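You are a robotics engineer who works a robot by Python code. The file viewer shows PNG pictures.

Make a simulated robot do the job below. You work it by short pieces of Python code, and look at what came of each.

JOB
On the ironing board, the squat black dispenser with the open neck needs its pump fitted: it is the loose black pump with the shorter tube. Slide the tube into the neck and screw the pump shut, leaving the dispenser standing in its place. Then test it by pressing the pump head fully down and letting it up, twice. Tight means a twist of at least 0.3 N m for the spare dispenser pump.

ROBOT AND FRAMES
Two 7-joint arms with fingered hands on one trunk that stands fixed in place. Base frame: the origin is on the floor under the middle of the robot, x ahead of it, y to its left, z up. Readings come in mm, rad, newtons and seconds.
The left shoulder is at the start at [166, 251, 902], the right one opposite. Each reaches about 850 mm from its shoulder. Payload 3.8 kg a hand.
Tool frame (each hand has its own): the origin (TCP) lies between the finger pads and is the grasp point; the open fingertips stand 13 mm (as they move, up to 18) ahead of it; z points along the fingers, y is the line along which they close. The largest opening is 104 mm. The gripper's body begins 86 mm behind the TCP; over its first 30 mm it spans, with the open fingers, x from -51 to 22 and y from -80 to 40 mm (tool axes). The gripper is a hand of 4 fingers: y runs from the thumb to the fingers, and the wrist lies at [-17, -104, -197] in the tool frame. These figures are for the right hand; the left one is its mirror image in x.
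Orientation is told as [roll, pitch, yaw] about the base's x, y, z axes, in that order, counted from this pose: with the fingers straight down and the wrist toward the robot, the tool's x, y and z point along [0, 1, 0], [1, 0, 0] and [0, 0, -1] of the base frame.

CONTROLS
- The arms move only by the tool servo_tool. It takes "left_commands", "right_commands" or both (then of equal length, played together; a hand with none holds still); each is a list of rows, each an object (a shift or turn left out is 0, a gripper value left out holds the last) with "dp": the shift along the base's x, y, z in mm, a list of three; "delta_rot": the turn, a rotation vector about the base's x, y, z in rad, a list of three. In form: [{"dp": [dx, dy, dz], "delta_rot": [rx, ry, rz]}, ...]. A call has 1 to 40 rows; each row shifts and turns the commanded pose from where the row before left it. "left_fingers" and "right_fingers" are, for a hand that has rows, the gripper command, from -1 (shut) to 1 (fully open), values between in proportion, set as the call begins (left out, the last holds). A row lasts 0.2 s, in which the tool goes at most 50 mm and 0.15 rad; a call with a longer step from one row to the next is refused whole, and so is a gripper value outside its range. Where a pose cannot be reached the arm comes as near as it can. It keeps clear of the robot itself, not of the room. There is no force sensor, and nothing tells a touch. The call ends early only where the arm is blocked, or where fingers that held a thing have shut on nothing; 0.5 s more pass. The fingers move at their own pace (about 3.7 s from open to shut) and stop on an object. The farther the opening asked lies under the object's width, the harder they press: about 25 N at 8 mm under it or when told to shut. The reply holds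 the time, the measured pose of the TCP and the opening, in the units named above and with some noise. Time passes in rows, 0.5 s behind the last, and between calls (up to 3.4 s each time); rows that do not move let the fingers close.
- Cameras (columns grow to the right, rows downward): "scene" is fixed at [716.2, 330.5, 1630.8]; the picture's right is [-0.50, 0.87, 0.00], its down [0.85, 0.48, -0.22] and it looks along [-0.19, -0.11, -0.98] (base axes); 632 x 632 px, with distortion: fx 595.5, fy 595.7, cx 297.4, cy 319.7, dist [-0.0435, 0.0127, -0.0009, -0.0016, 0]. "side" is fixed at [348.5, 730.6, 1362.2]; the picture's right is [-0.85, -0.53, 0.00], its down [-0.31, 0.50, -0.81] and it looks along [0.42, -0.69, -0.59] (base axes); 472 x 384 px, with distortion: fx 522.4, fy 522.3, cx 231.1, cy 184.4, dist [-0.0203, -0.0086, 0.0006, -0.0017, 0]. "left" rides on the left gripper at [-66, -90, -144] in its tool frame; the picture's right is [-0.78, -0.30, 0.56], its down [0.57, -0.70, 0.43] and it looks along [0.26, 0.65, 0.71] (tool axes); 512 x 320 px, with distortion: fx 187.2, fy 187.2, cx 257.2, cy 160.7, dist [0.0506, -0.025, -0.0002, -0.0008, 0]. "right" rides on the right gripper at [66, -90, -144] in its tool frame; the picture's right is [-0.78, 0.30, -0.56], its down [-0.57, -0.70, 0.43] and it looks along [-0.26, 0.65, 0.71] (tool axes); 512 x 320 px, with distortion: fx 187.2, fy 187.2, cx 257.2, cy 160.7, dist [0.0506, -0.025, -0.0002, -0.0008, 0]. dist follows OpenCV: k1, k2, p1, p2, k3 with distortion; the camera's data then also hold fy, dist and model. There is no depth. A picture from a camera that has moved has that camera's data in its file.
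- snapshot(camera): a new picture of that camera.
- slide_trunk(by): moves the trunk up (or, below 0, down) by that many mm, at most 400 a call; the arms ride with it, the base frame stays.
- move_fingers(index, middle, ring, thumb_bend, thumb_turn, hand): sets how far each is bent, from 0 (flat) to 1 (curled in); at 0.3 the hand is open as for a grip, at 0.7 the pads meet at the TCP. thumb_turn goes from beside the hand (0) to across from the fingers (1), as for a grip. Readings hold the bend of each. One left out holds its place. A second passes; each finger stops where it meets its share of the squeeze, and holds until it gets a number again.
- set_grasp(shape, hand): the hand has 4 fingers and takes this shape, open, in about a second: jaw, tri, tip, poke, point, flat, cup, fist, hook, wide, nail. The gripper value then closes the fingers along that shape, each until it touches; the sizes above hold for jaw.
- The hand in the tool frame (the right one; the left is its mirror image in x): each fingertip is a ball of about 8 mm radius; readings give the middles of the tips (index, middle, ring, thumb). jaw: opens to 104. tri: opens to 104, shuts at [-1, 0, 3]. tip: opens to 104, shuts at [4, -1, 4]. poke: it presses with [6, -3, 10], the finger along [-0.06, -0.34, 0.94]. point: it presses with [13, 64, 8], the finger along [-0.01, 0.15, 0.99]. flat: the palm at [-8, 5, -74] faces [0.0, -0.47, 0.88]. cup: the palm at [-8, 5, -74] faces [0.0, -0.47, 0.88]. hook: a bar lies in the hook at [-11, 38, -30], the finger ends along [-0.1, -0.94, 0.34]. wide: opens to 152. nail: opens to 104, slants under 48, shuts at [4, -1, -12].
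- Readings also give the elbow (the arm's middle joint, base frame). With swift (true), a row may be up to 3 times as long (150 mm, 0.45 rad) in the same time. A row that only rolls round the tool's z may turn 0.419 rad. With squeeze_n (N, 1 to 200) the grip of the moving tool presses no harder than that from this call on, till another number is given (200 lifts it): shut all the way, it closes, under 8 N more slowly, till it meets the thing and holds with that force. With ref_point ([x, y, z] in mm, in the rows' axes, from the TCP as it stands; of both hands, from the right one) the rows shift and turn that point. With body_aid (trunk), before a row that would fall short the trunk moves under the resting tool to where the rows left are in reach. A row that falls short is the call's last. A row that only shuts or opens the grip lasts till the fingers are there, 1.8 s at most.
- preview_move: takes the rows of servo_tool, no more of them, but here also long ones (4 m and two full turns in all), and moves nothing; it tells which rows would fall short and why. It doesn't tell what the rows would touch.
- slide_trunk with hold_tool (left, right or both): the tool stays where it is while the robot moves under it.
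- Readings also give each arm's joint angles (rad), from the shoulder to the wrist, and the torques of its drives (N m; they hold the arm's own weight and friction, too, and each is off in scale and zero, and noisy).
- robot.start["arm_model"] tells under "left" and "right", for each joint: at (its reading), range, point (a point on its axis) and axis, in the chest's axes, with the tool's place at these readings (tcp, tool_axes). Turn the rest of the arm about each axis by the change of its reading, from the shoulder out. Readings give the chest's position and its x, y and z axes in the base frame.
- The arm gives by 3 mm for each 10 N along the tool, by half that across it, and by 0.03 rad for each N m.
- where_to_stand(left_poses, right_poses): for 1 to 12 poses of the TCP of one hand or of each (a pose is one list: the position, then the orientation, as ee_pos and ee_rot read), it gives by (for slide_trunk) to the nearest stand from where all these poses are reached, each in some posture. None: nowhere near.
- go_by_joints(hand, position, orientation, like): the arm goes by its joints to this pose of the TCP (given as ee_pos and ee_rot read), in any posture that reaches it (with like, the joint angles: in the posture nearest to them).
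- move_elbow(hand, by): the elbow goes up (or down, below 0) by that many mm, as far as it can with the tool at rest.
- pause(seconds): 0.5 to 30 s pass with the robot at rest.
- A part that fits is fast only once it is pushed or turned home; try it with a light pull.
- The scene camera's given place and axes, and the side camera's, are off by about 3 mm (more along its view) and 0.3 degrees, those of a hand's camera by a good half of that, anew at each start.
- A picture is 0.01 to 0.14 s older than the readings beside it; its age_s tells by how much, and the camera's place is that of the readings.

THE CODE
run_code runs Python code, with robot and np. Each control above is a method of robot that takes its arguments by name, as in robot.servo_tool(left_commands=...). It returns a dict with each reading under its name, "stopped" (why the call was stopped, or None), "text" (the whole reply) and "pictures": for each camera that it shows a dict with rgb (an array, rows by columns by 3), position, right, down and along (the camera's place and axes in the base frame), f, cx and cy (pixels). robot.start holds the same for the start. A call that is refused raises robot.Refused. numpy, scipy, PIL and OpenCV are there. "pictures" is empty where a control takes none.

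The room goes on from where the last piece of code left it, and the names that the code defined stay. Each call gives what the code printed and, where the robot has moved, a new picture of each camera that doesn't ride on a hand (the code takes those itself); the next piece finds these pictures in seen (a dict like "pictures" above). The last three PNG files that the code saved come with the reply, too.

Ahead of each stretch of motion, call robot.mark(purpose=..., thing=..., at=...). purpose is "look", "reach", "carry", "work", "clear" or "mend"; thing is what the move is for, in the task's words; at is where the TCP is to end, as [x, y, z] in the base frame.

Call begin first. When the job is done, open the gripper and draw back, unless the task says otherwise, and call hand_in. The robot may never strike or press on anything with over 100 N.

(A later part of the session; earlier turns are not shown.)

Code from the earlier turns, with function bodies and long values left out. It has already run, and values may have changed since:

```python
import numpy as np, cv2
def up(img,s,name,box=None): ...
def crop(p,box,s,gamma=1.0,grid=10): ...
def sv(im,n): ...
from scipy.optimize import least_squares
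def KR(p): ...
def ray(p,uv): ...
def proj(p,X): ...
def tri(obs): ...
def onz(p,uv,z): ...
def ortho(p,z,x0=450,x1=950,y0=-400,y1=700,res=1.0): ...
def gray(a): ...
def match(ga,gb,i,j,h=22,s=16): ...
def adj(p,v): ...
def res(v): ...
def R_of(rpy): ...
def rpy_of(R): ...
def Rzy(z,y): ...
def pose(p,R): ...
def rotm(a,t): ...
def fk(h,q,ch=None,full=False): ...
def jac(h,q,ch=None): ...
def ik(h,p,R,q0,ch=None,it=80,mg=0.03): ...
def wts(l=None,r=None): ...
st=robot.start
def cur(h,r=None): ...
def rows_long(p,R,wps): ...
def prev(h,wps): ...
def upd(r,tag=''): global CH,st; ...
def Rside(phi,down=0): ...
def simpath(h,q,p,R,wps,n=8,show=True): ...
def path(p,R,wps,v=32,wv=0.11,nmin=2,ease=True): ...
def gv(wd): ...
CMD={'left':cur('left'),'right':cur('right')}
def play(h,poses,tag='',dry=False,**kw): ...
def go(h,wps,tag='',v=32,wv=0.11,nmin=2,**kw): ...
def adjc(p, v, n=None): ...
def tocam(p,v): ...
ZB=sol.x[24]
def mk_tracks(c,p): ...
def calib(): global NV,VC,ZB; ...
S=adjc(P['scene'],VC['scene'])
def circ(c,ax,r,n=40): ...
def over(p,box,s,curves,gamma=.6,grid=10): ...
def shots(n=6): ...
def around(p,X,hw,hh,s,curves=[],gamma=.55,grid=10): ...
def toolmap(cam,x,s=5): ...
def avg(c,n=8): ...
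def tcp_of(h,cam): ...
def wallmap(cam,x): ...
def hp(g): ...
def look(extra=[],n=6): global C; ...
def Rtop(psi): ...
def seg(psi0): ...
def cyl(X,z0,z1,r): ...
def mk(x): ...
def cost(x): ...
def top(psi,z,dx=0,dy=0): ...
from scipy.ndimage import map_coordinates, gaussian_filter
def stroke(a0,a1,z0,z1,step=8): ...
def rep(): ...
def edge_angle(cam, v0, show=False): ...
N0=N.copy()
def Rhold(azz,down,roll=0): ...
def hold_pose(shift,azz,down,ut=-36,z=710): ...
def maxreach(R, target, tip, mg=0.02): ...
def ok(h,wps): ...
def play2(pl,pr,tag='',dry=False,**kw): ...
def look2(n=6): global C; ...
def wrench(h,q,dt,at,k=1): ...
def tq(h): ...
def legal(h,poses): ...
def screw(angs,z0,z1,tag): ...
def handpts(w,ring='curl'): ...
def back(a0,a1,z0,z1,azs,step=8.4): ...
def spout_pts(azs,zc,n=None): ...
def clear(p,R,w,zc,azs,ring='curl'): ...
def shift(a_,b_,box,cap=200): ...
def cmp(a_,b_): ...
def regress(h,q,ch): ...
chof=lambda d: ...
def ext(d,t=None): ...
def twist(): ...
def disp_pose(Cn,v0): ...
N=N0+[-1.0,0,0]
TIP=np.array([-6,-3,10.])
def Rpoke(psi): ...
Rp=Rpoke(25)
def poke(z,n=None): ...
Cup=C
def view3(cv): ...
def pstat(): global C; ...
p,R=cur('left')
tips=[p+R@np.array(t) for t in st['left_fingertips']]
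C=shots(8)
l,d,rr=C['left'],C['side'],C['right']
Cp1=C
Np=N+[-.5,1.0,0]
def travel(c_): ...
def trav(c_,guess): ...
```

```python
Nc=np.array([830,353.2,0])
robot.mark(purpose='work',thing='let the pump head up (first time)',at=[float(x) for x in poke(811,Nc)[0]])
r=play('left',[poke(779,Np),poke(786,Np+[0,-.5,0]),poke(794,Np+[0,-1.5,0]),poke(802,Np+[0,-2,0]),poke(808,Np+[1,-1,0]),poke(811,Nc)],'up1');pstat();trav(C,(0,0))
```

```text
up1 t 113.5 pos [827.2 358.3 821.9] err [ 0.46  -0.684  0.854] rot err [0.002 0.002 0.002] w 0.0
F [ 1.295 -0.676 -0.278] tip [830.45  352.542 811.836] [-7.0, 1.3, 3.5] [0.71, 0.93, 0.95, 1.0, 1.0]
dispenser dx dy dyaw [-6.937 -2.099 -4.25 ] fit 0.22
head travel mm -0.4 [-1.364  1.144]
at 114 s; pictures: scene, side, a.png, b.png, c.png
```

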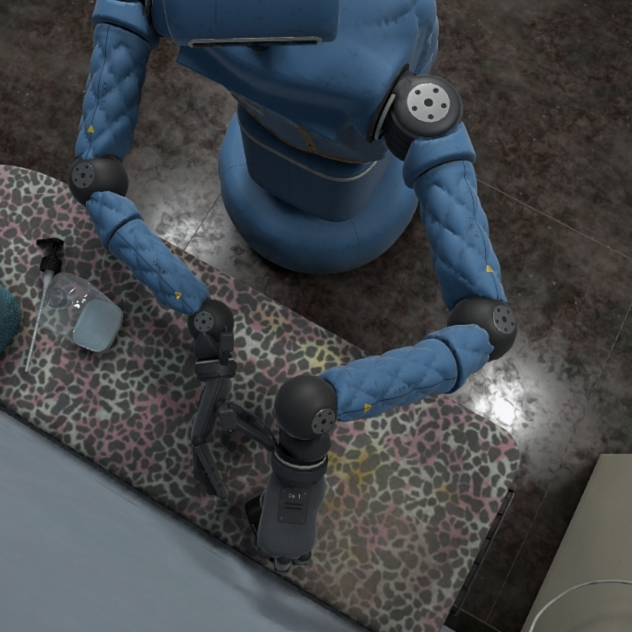

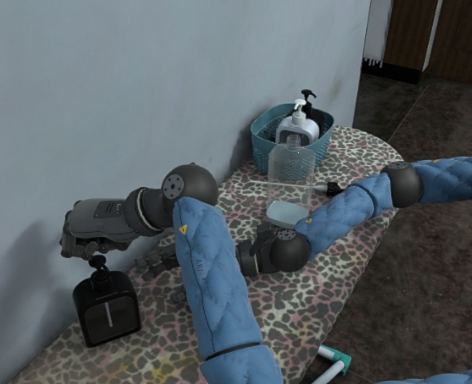

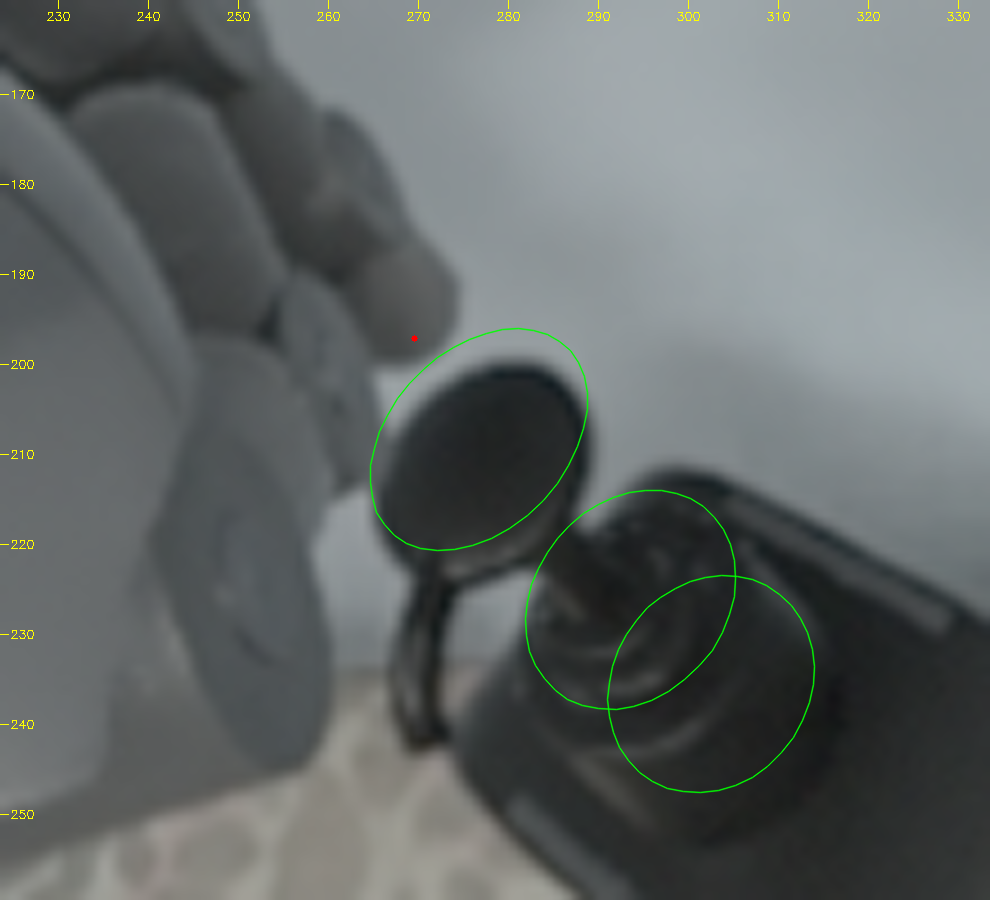

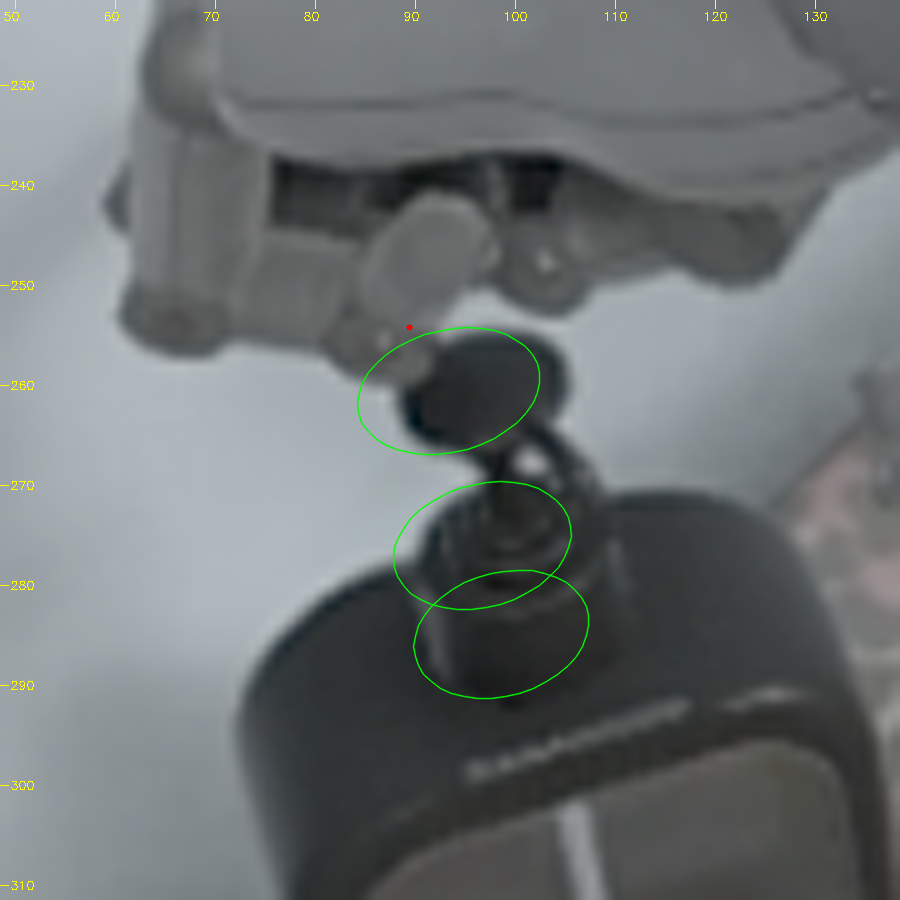

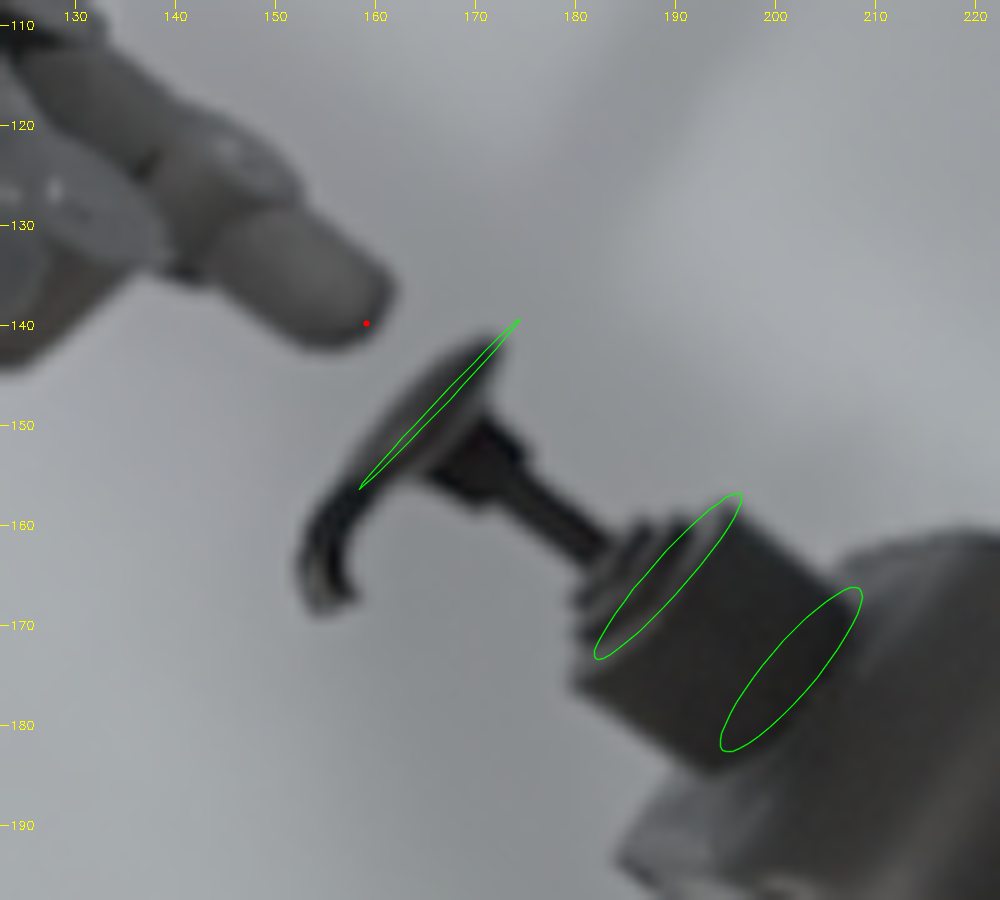

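```python
C=shots(8);v=disp_pose(C,[-6,-2,-4]);N=N0+[v[0]+.3,v[1],0];neck=N+[0,0,765.2];print(N)
p,R=cur('left');print(tcp_of('left',C['left'])[0],p)
view3([circ(N+[0,0,z],[0,0,1],13.3) for z in (746.5,766.5,800)]+[p+R@TIP,circ(p+R@[-5.7,-1,2.5],[1,1,0],8)])
```

```text
dispenser dx dy dyaw [-6.935 -2.099 -4.255] fit 0.22
[820.365 349.201   0.   ]
[824.497 356.631 820.996] [827.2 358.3 821.9]
at 114 s; pictures: a.png, b.png, c.png
```

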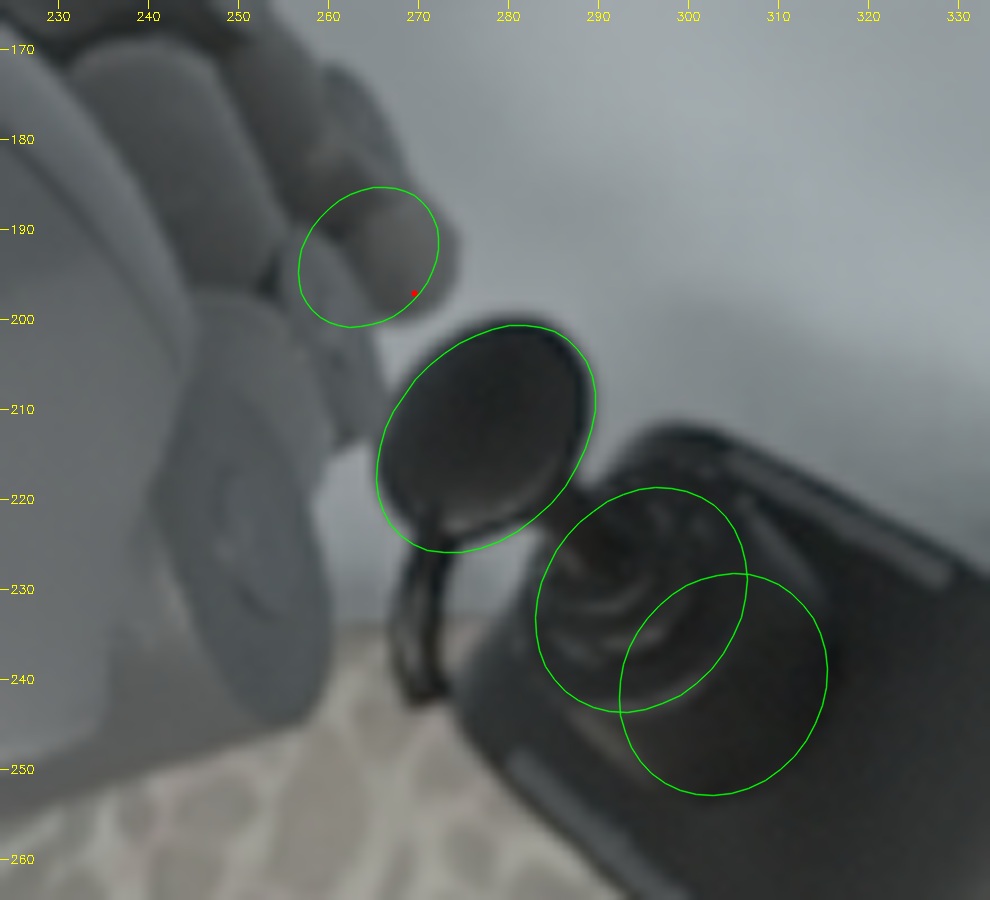

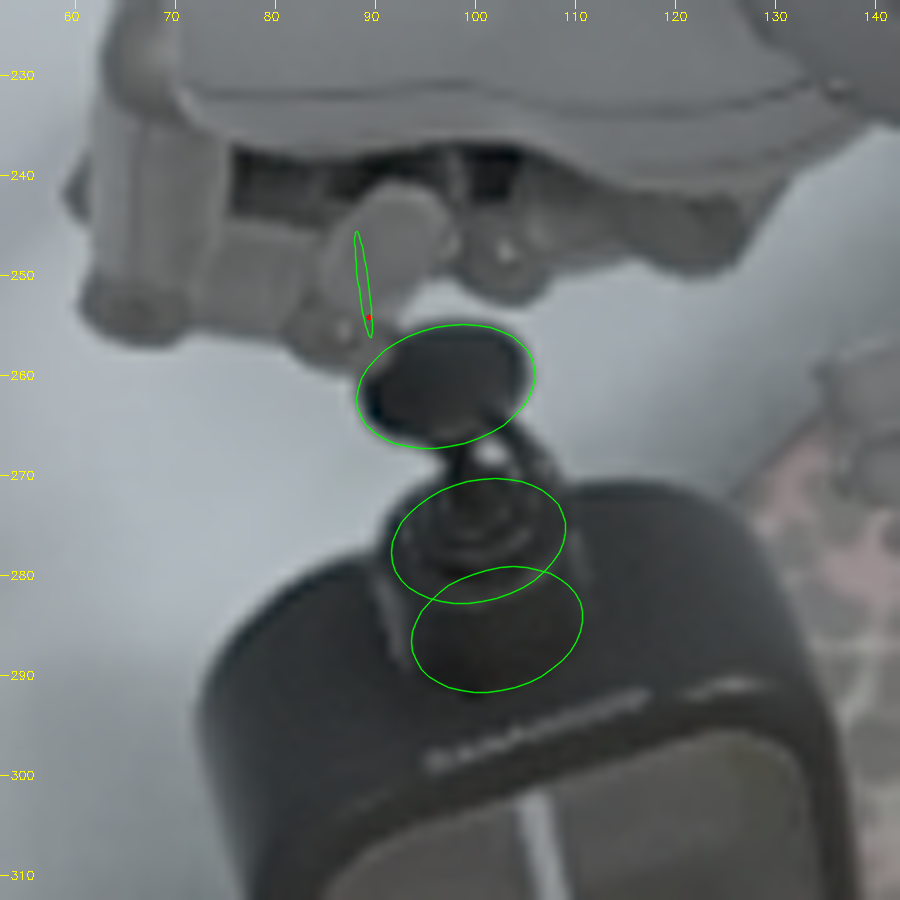

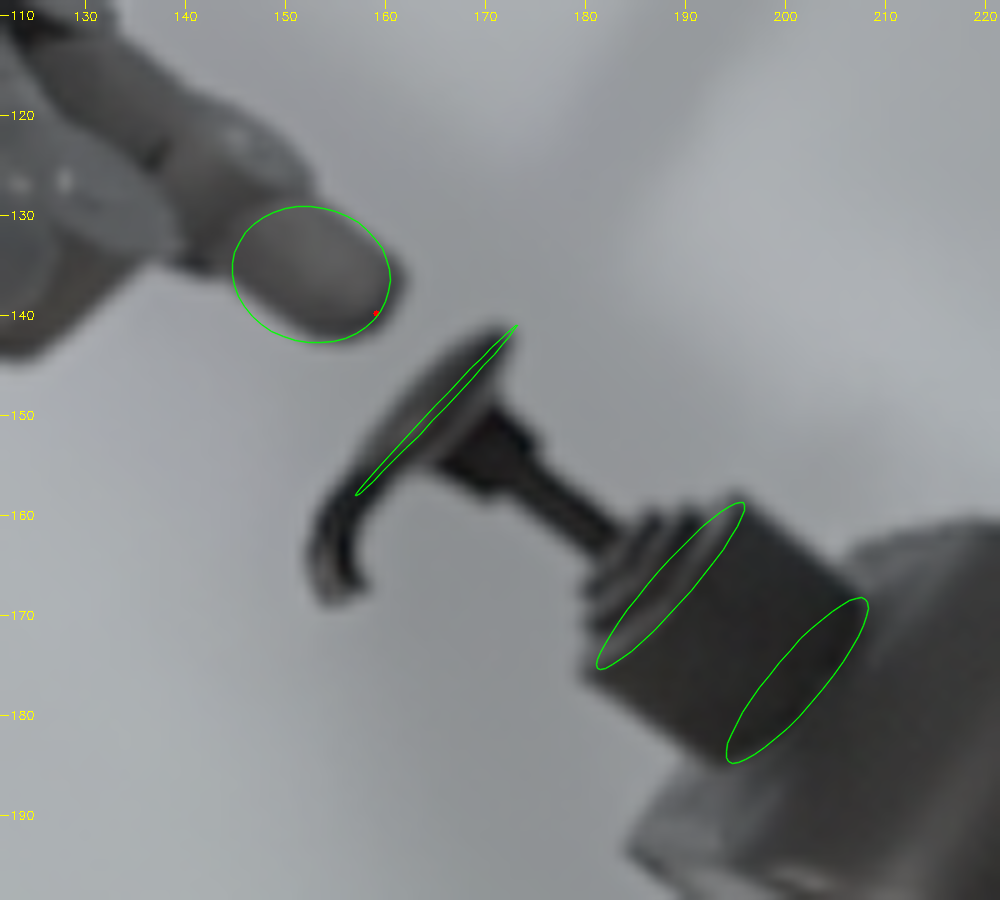

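```python
Np=N+[.7,.5,0]
def pz(z): return poke(z,Np+np.array([.5,2,0])*np.clip((803-z)/26,0,1))
robot.mark(purpose='work',thing='press the pump head fully down (second time)',at=[float(x) for x in pz(777)[0]])
r=play('left',[poke(810,(Nc+Np)/2),poke(808.5,Np)]+[pz(z) for z in (805.5,802,798,794,790,786,782,779,777)],'press2');pstat();trav(C,(9,7))
Cp2=C
```

```text
press2 t 116.0 pos [818.5 354.6 801.6] err [ 0.195 -2.885 14.554] rot err [-0.004 -0.023 -0.   ] w 0.0
F [  2.797   0.213 -19.734] tip [821.983 348.775 791.653] [-6.7, -0.5, 3.0] [0.71, 0.93, 0.95, 1.0, 1.0]
dispenser dx dy dyaw [-6.996 -2.016 -4.225] fit 0.23
head travel mm 12.5 [8.42  7.356]
at 116 s; pictures: scene, side, a.png, b.png, c.png
```

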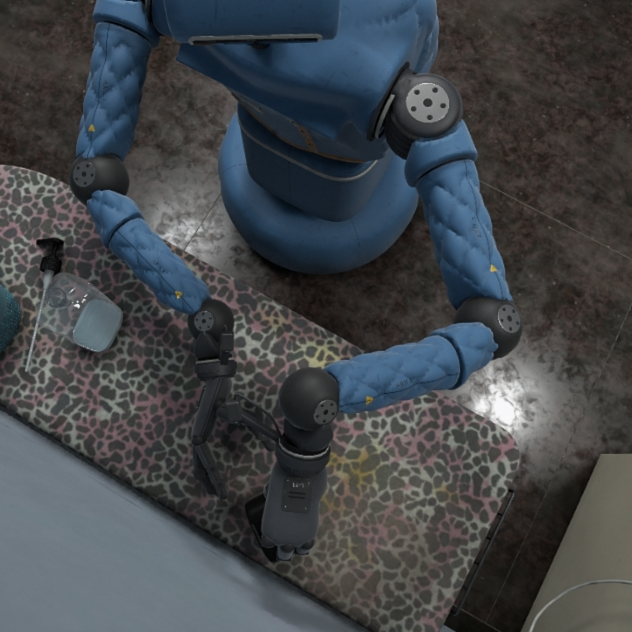

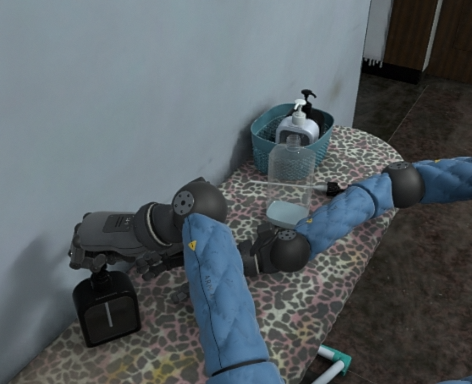

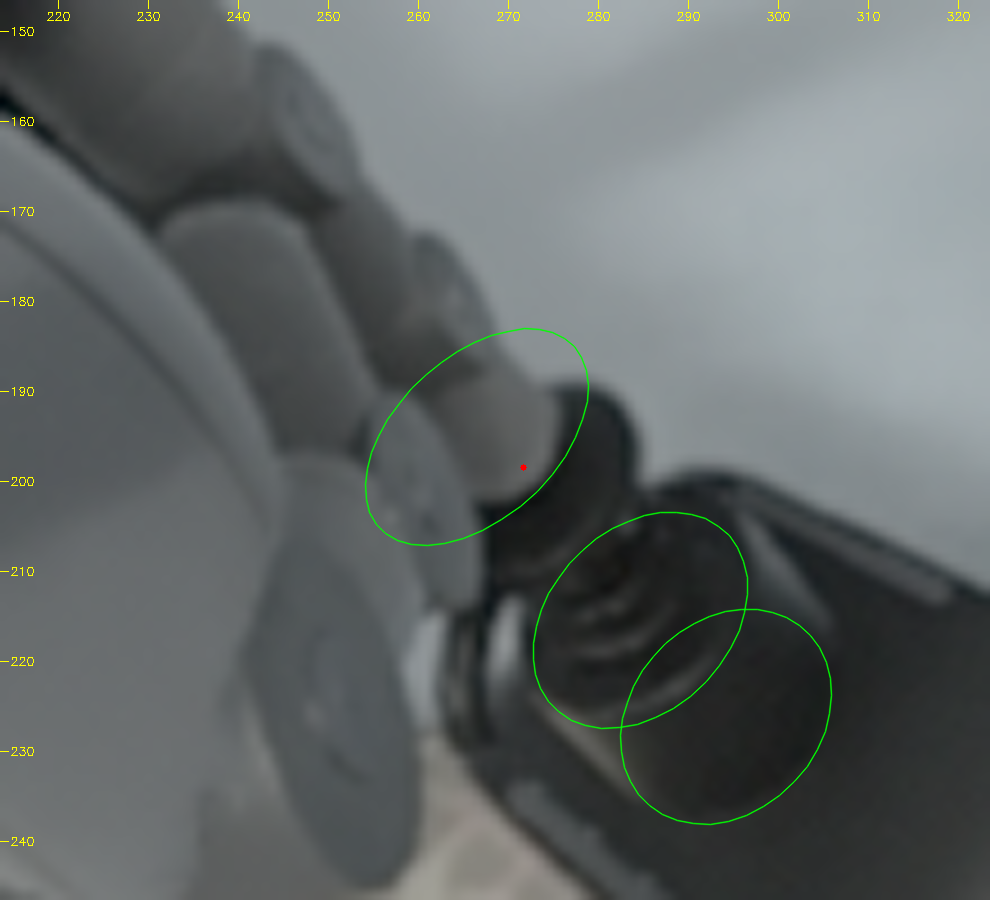

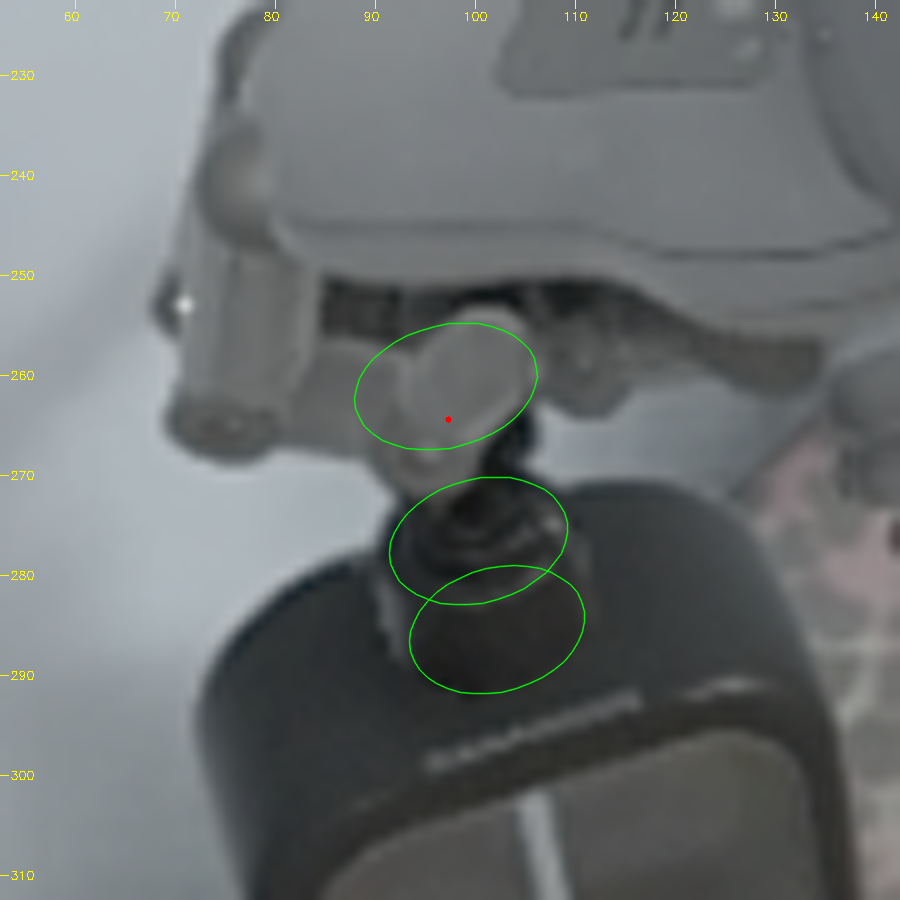

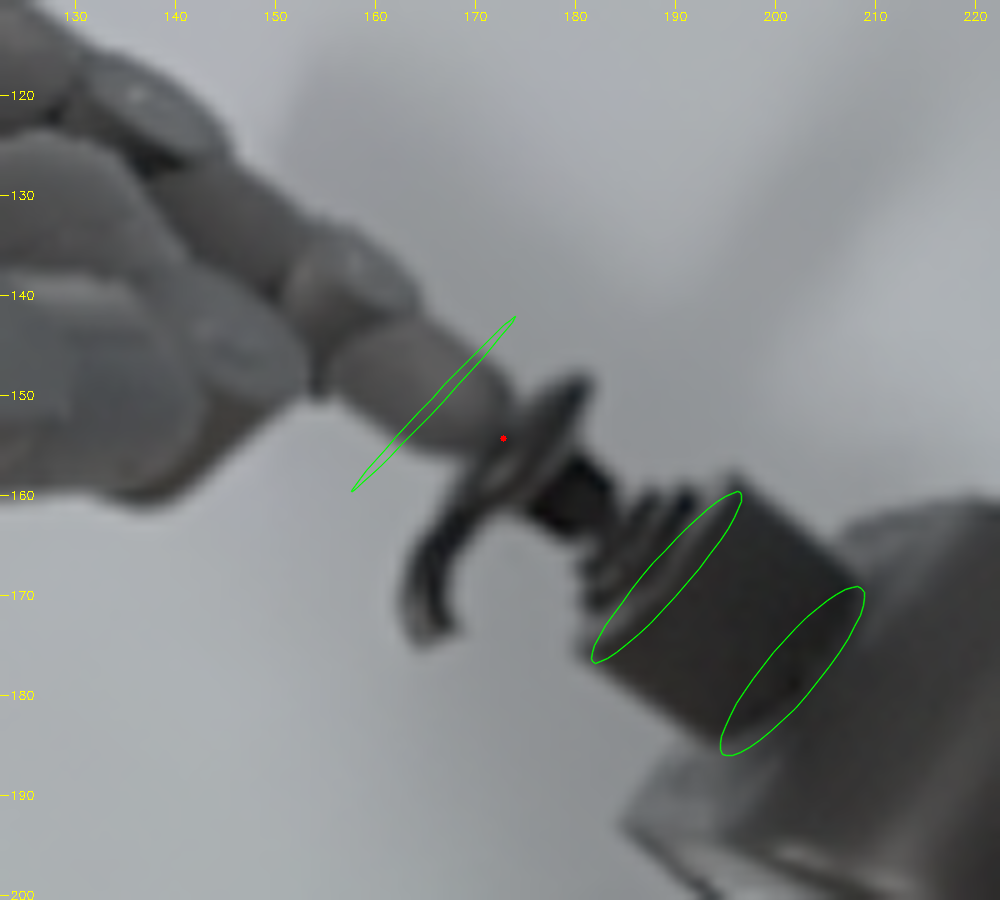

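```python
robot.mark(purpose='work',thing='let the pump head up (second time)',at=[float(x) for x in pz(820)[0]])
r=play('left',[pz(z) for z in (780,785,791,797,803,811,820)],'up2')
C=shots(6);trav(C,(-1,1));disp_pose(C,[-7,-2,-4]);Cfin=C
pl=path(*CMD['left'],[(np.array([790,362,870.]),Rp),(np.array([650,390,920.]),Rpoke(5))],v=28)
pr=path(*CMD['right'],[(np.array([715,235,745.]),Rhold(68,15)),(np.array([625,170,810.]),Rhold(55,25))],v=28)
t=play2(pl,pr,dry=True);print(t)
if t.startswith('every'):
    robot.mark(purpose='clear',thing='squat black dispenser',at=[650,390,920])
    r=play2(pl,pr,'clear',right_fingers=1);print(r['right_elbow'])
    r=upd(robot.set_grasp(shape='jaw',hand='left'));print(r['left_width'],r['right_width'])
C=shots(8);disp_pose(C,[-7,-2,-4])
sv(np.hstack([crop(c_['side'],(60,245,150,355),6,.5) for c_ in (Cup,C)]),'a.png')
sv(np.hstack([crop(c_['right'],(145,130,220,200),8,.5) for c_ in (Cup,Cfin)]),'b.png')
sv(np.vstack([ortho(S,ZB),ortho(C['scene'],ZB)]),'c.png')
```

```text
up2 t 117.8 pos [817.2 355.5 830. ] err [-0.605  0.015 -0.046] rot err [-0.001  0.001  0.   ] w 0.0
head travel mm -0.3 [-1.243  1.163]
dispenser dx dy dyaw [-6.941 -2.06  -4.26 ] fit 0.22
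every row is in reach
left fingertips at the last pose, as now bent (base frame): [[651.0, 382.0, 918.0], [630.0, 401.0, 961.0], [622.0, 420.0, 967.0], [632.0, 384.0, 957.0]]
right fingertips at the last pose, as now bent (base frame): [[675.0, 139.0, 820.0], [672.0, 130.0, 798.0], [665.0, 120.0, 778.0], [592.0, 193.0, 812.0]]
clear left t 120.9 pos [650.6 391.8 917.5] err [ 0.6  1.8 -2.5] rot err [0.001 0.001 0.004] w 0.0
clear right t 120.9 pos [624.4 166.4 810.7] err [-0.6 -3.6  0.7] rot err [ 0.016  0.015 -0.004] w 102.8
[515.2, -207.7, 836.3]
93.3 102.8
dispenser dx dy dyaw [-6.932 -2.054 -4.22 ] fit 0.22
at 122 s; pictures: scene, side, a.png, b.png, c.png
```

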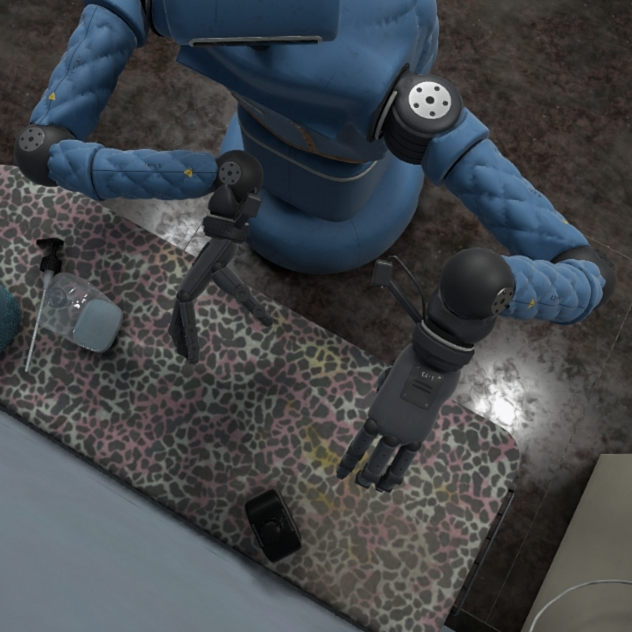

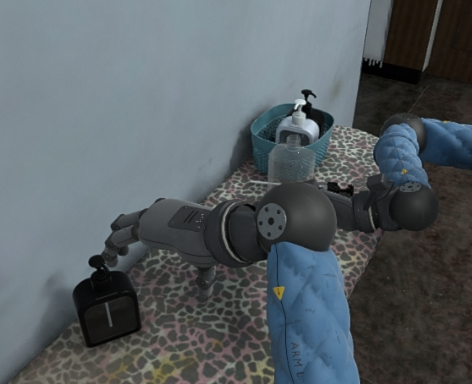

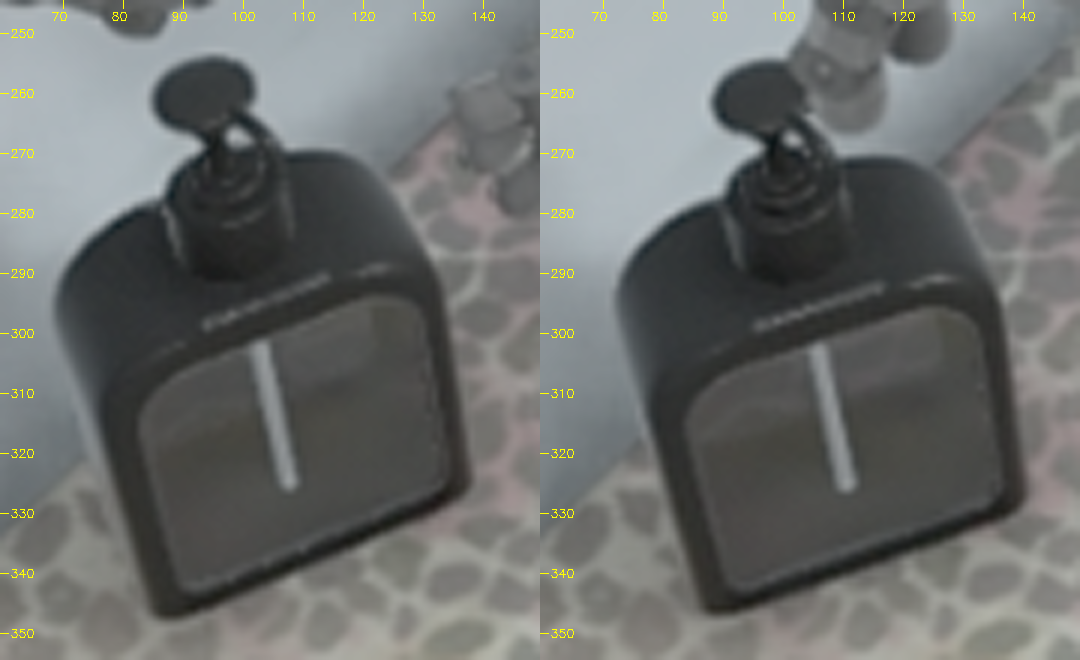

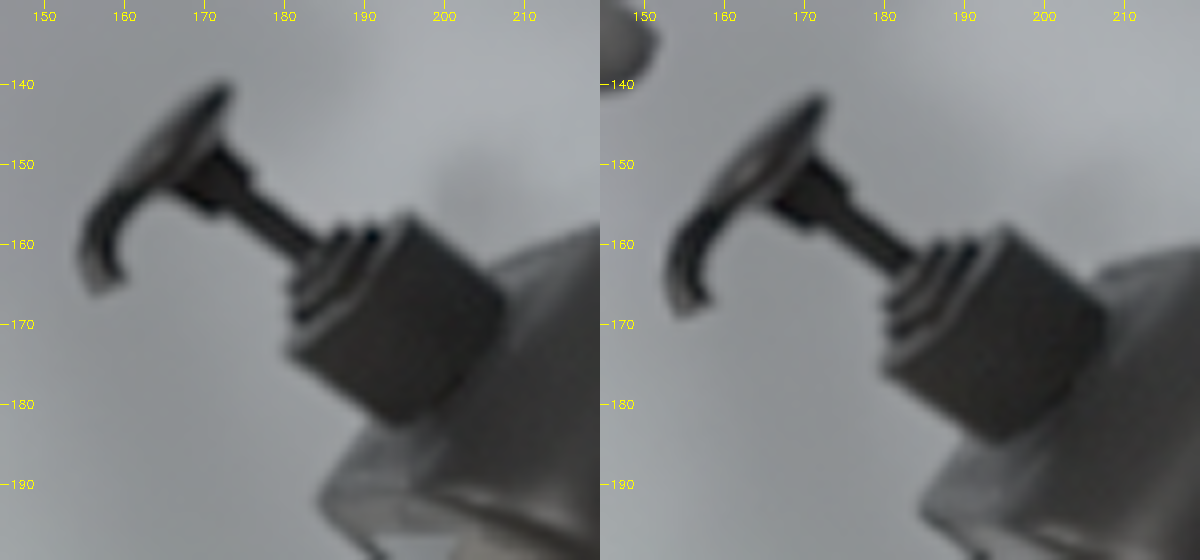

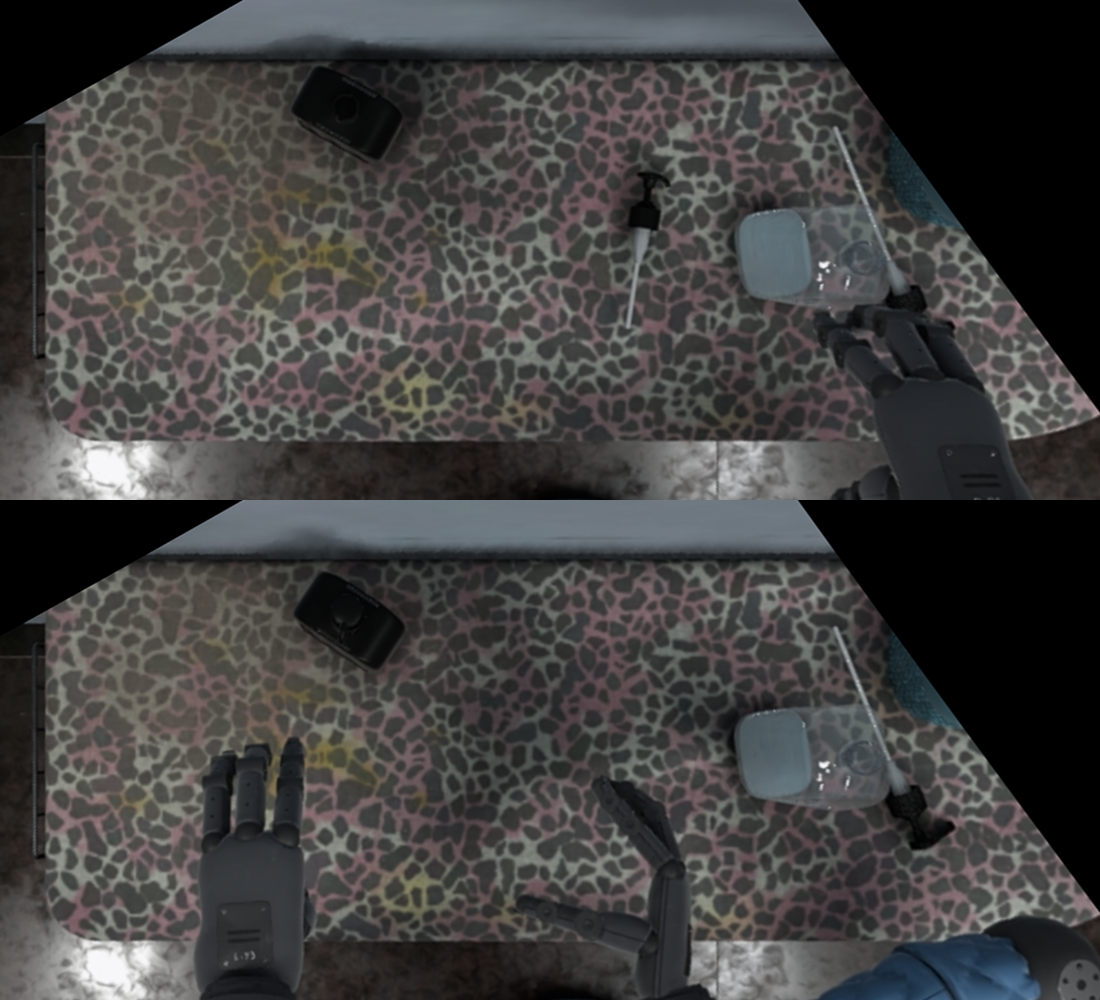

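Request:
hand_in()

```text
Handed in.
```

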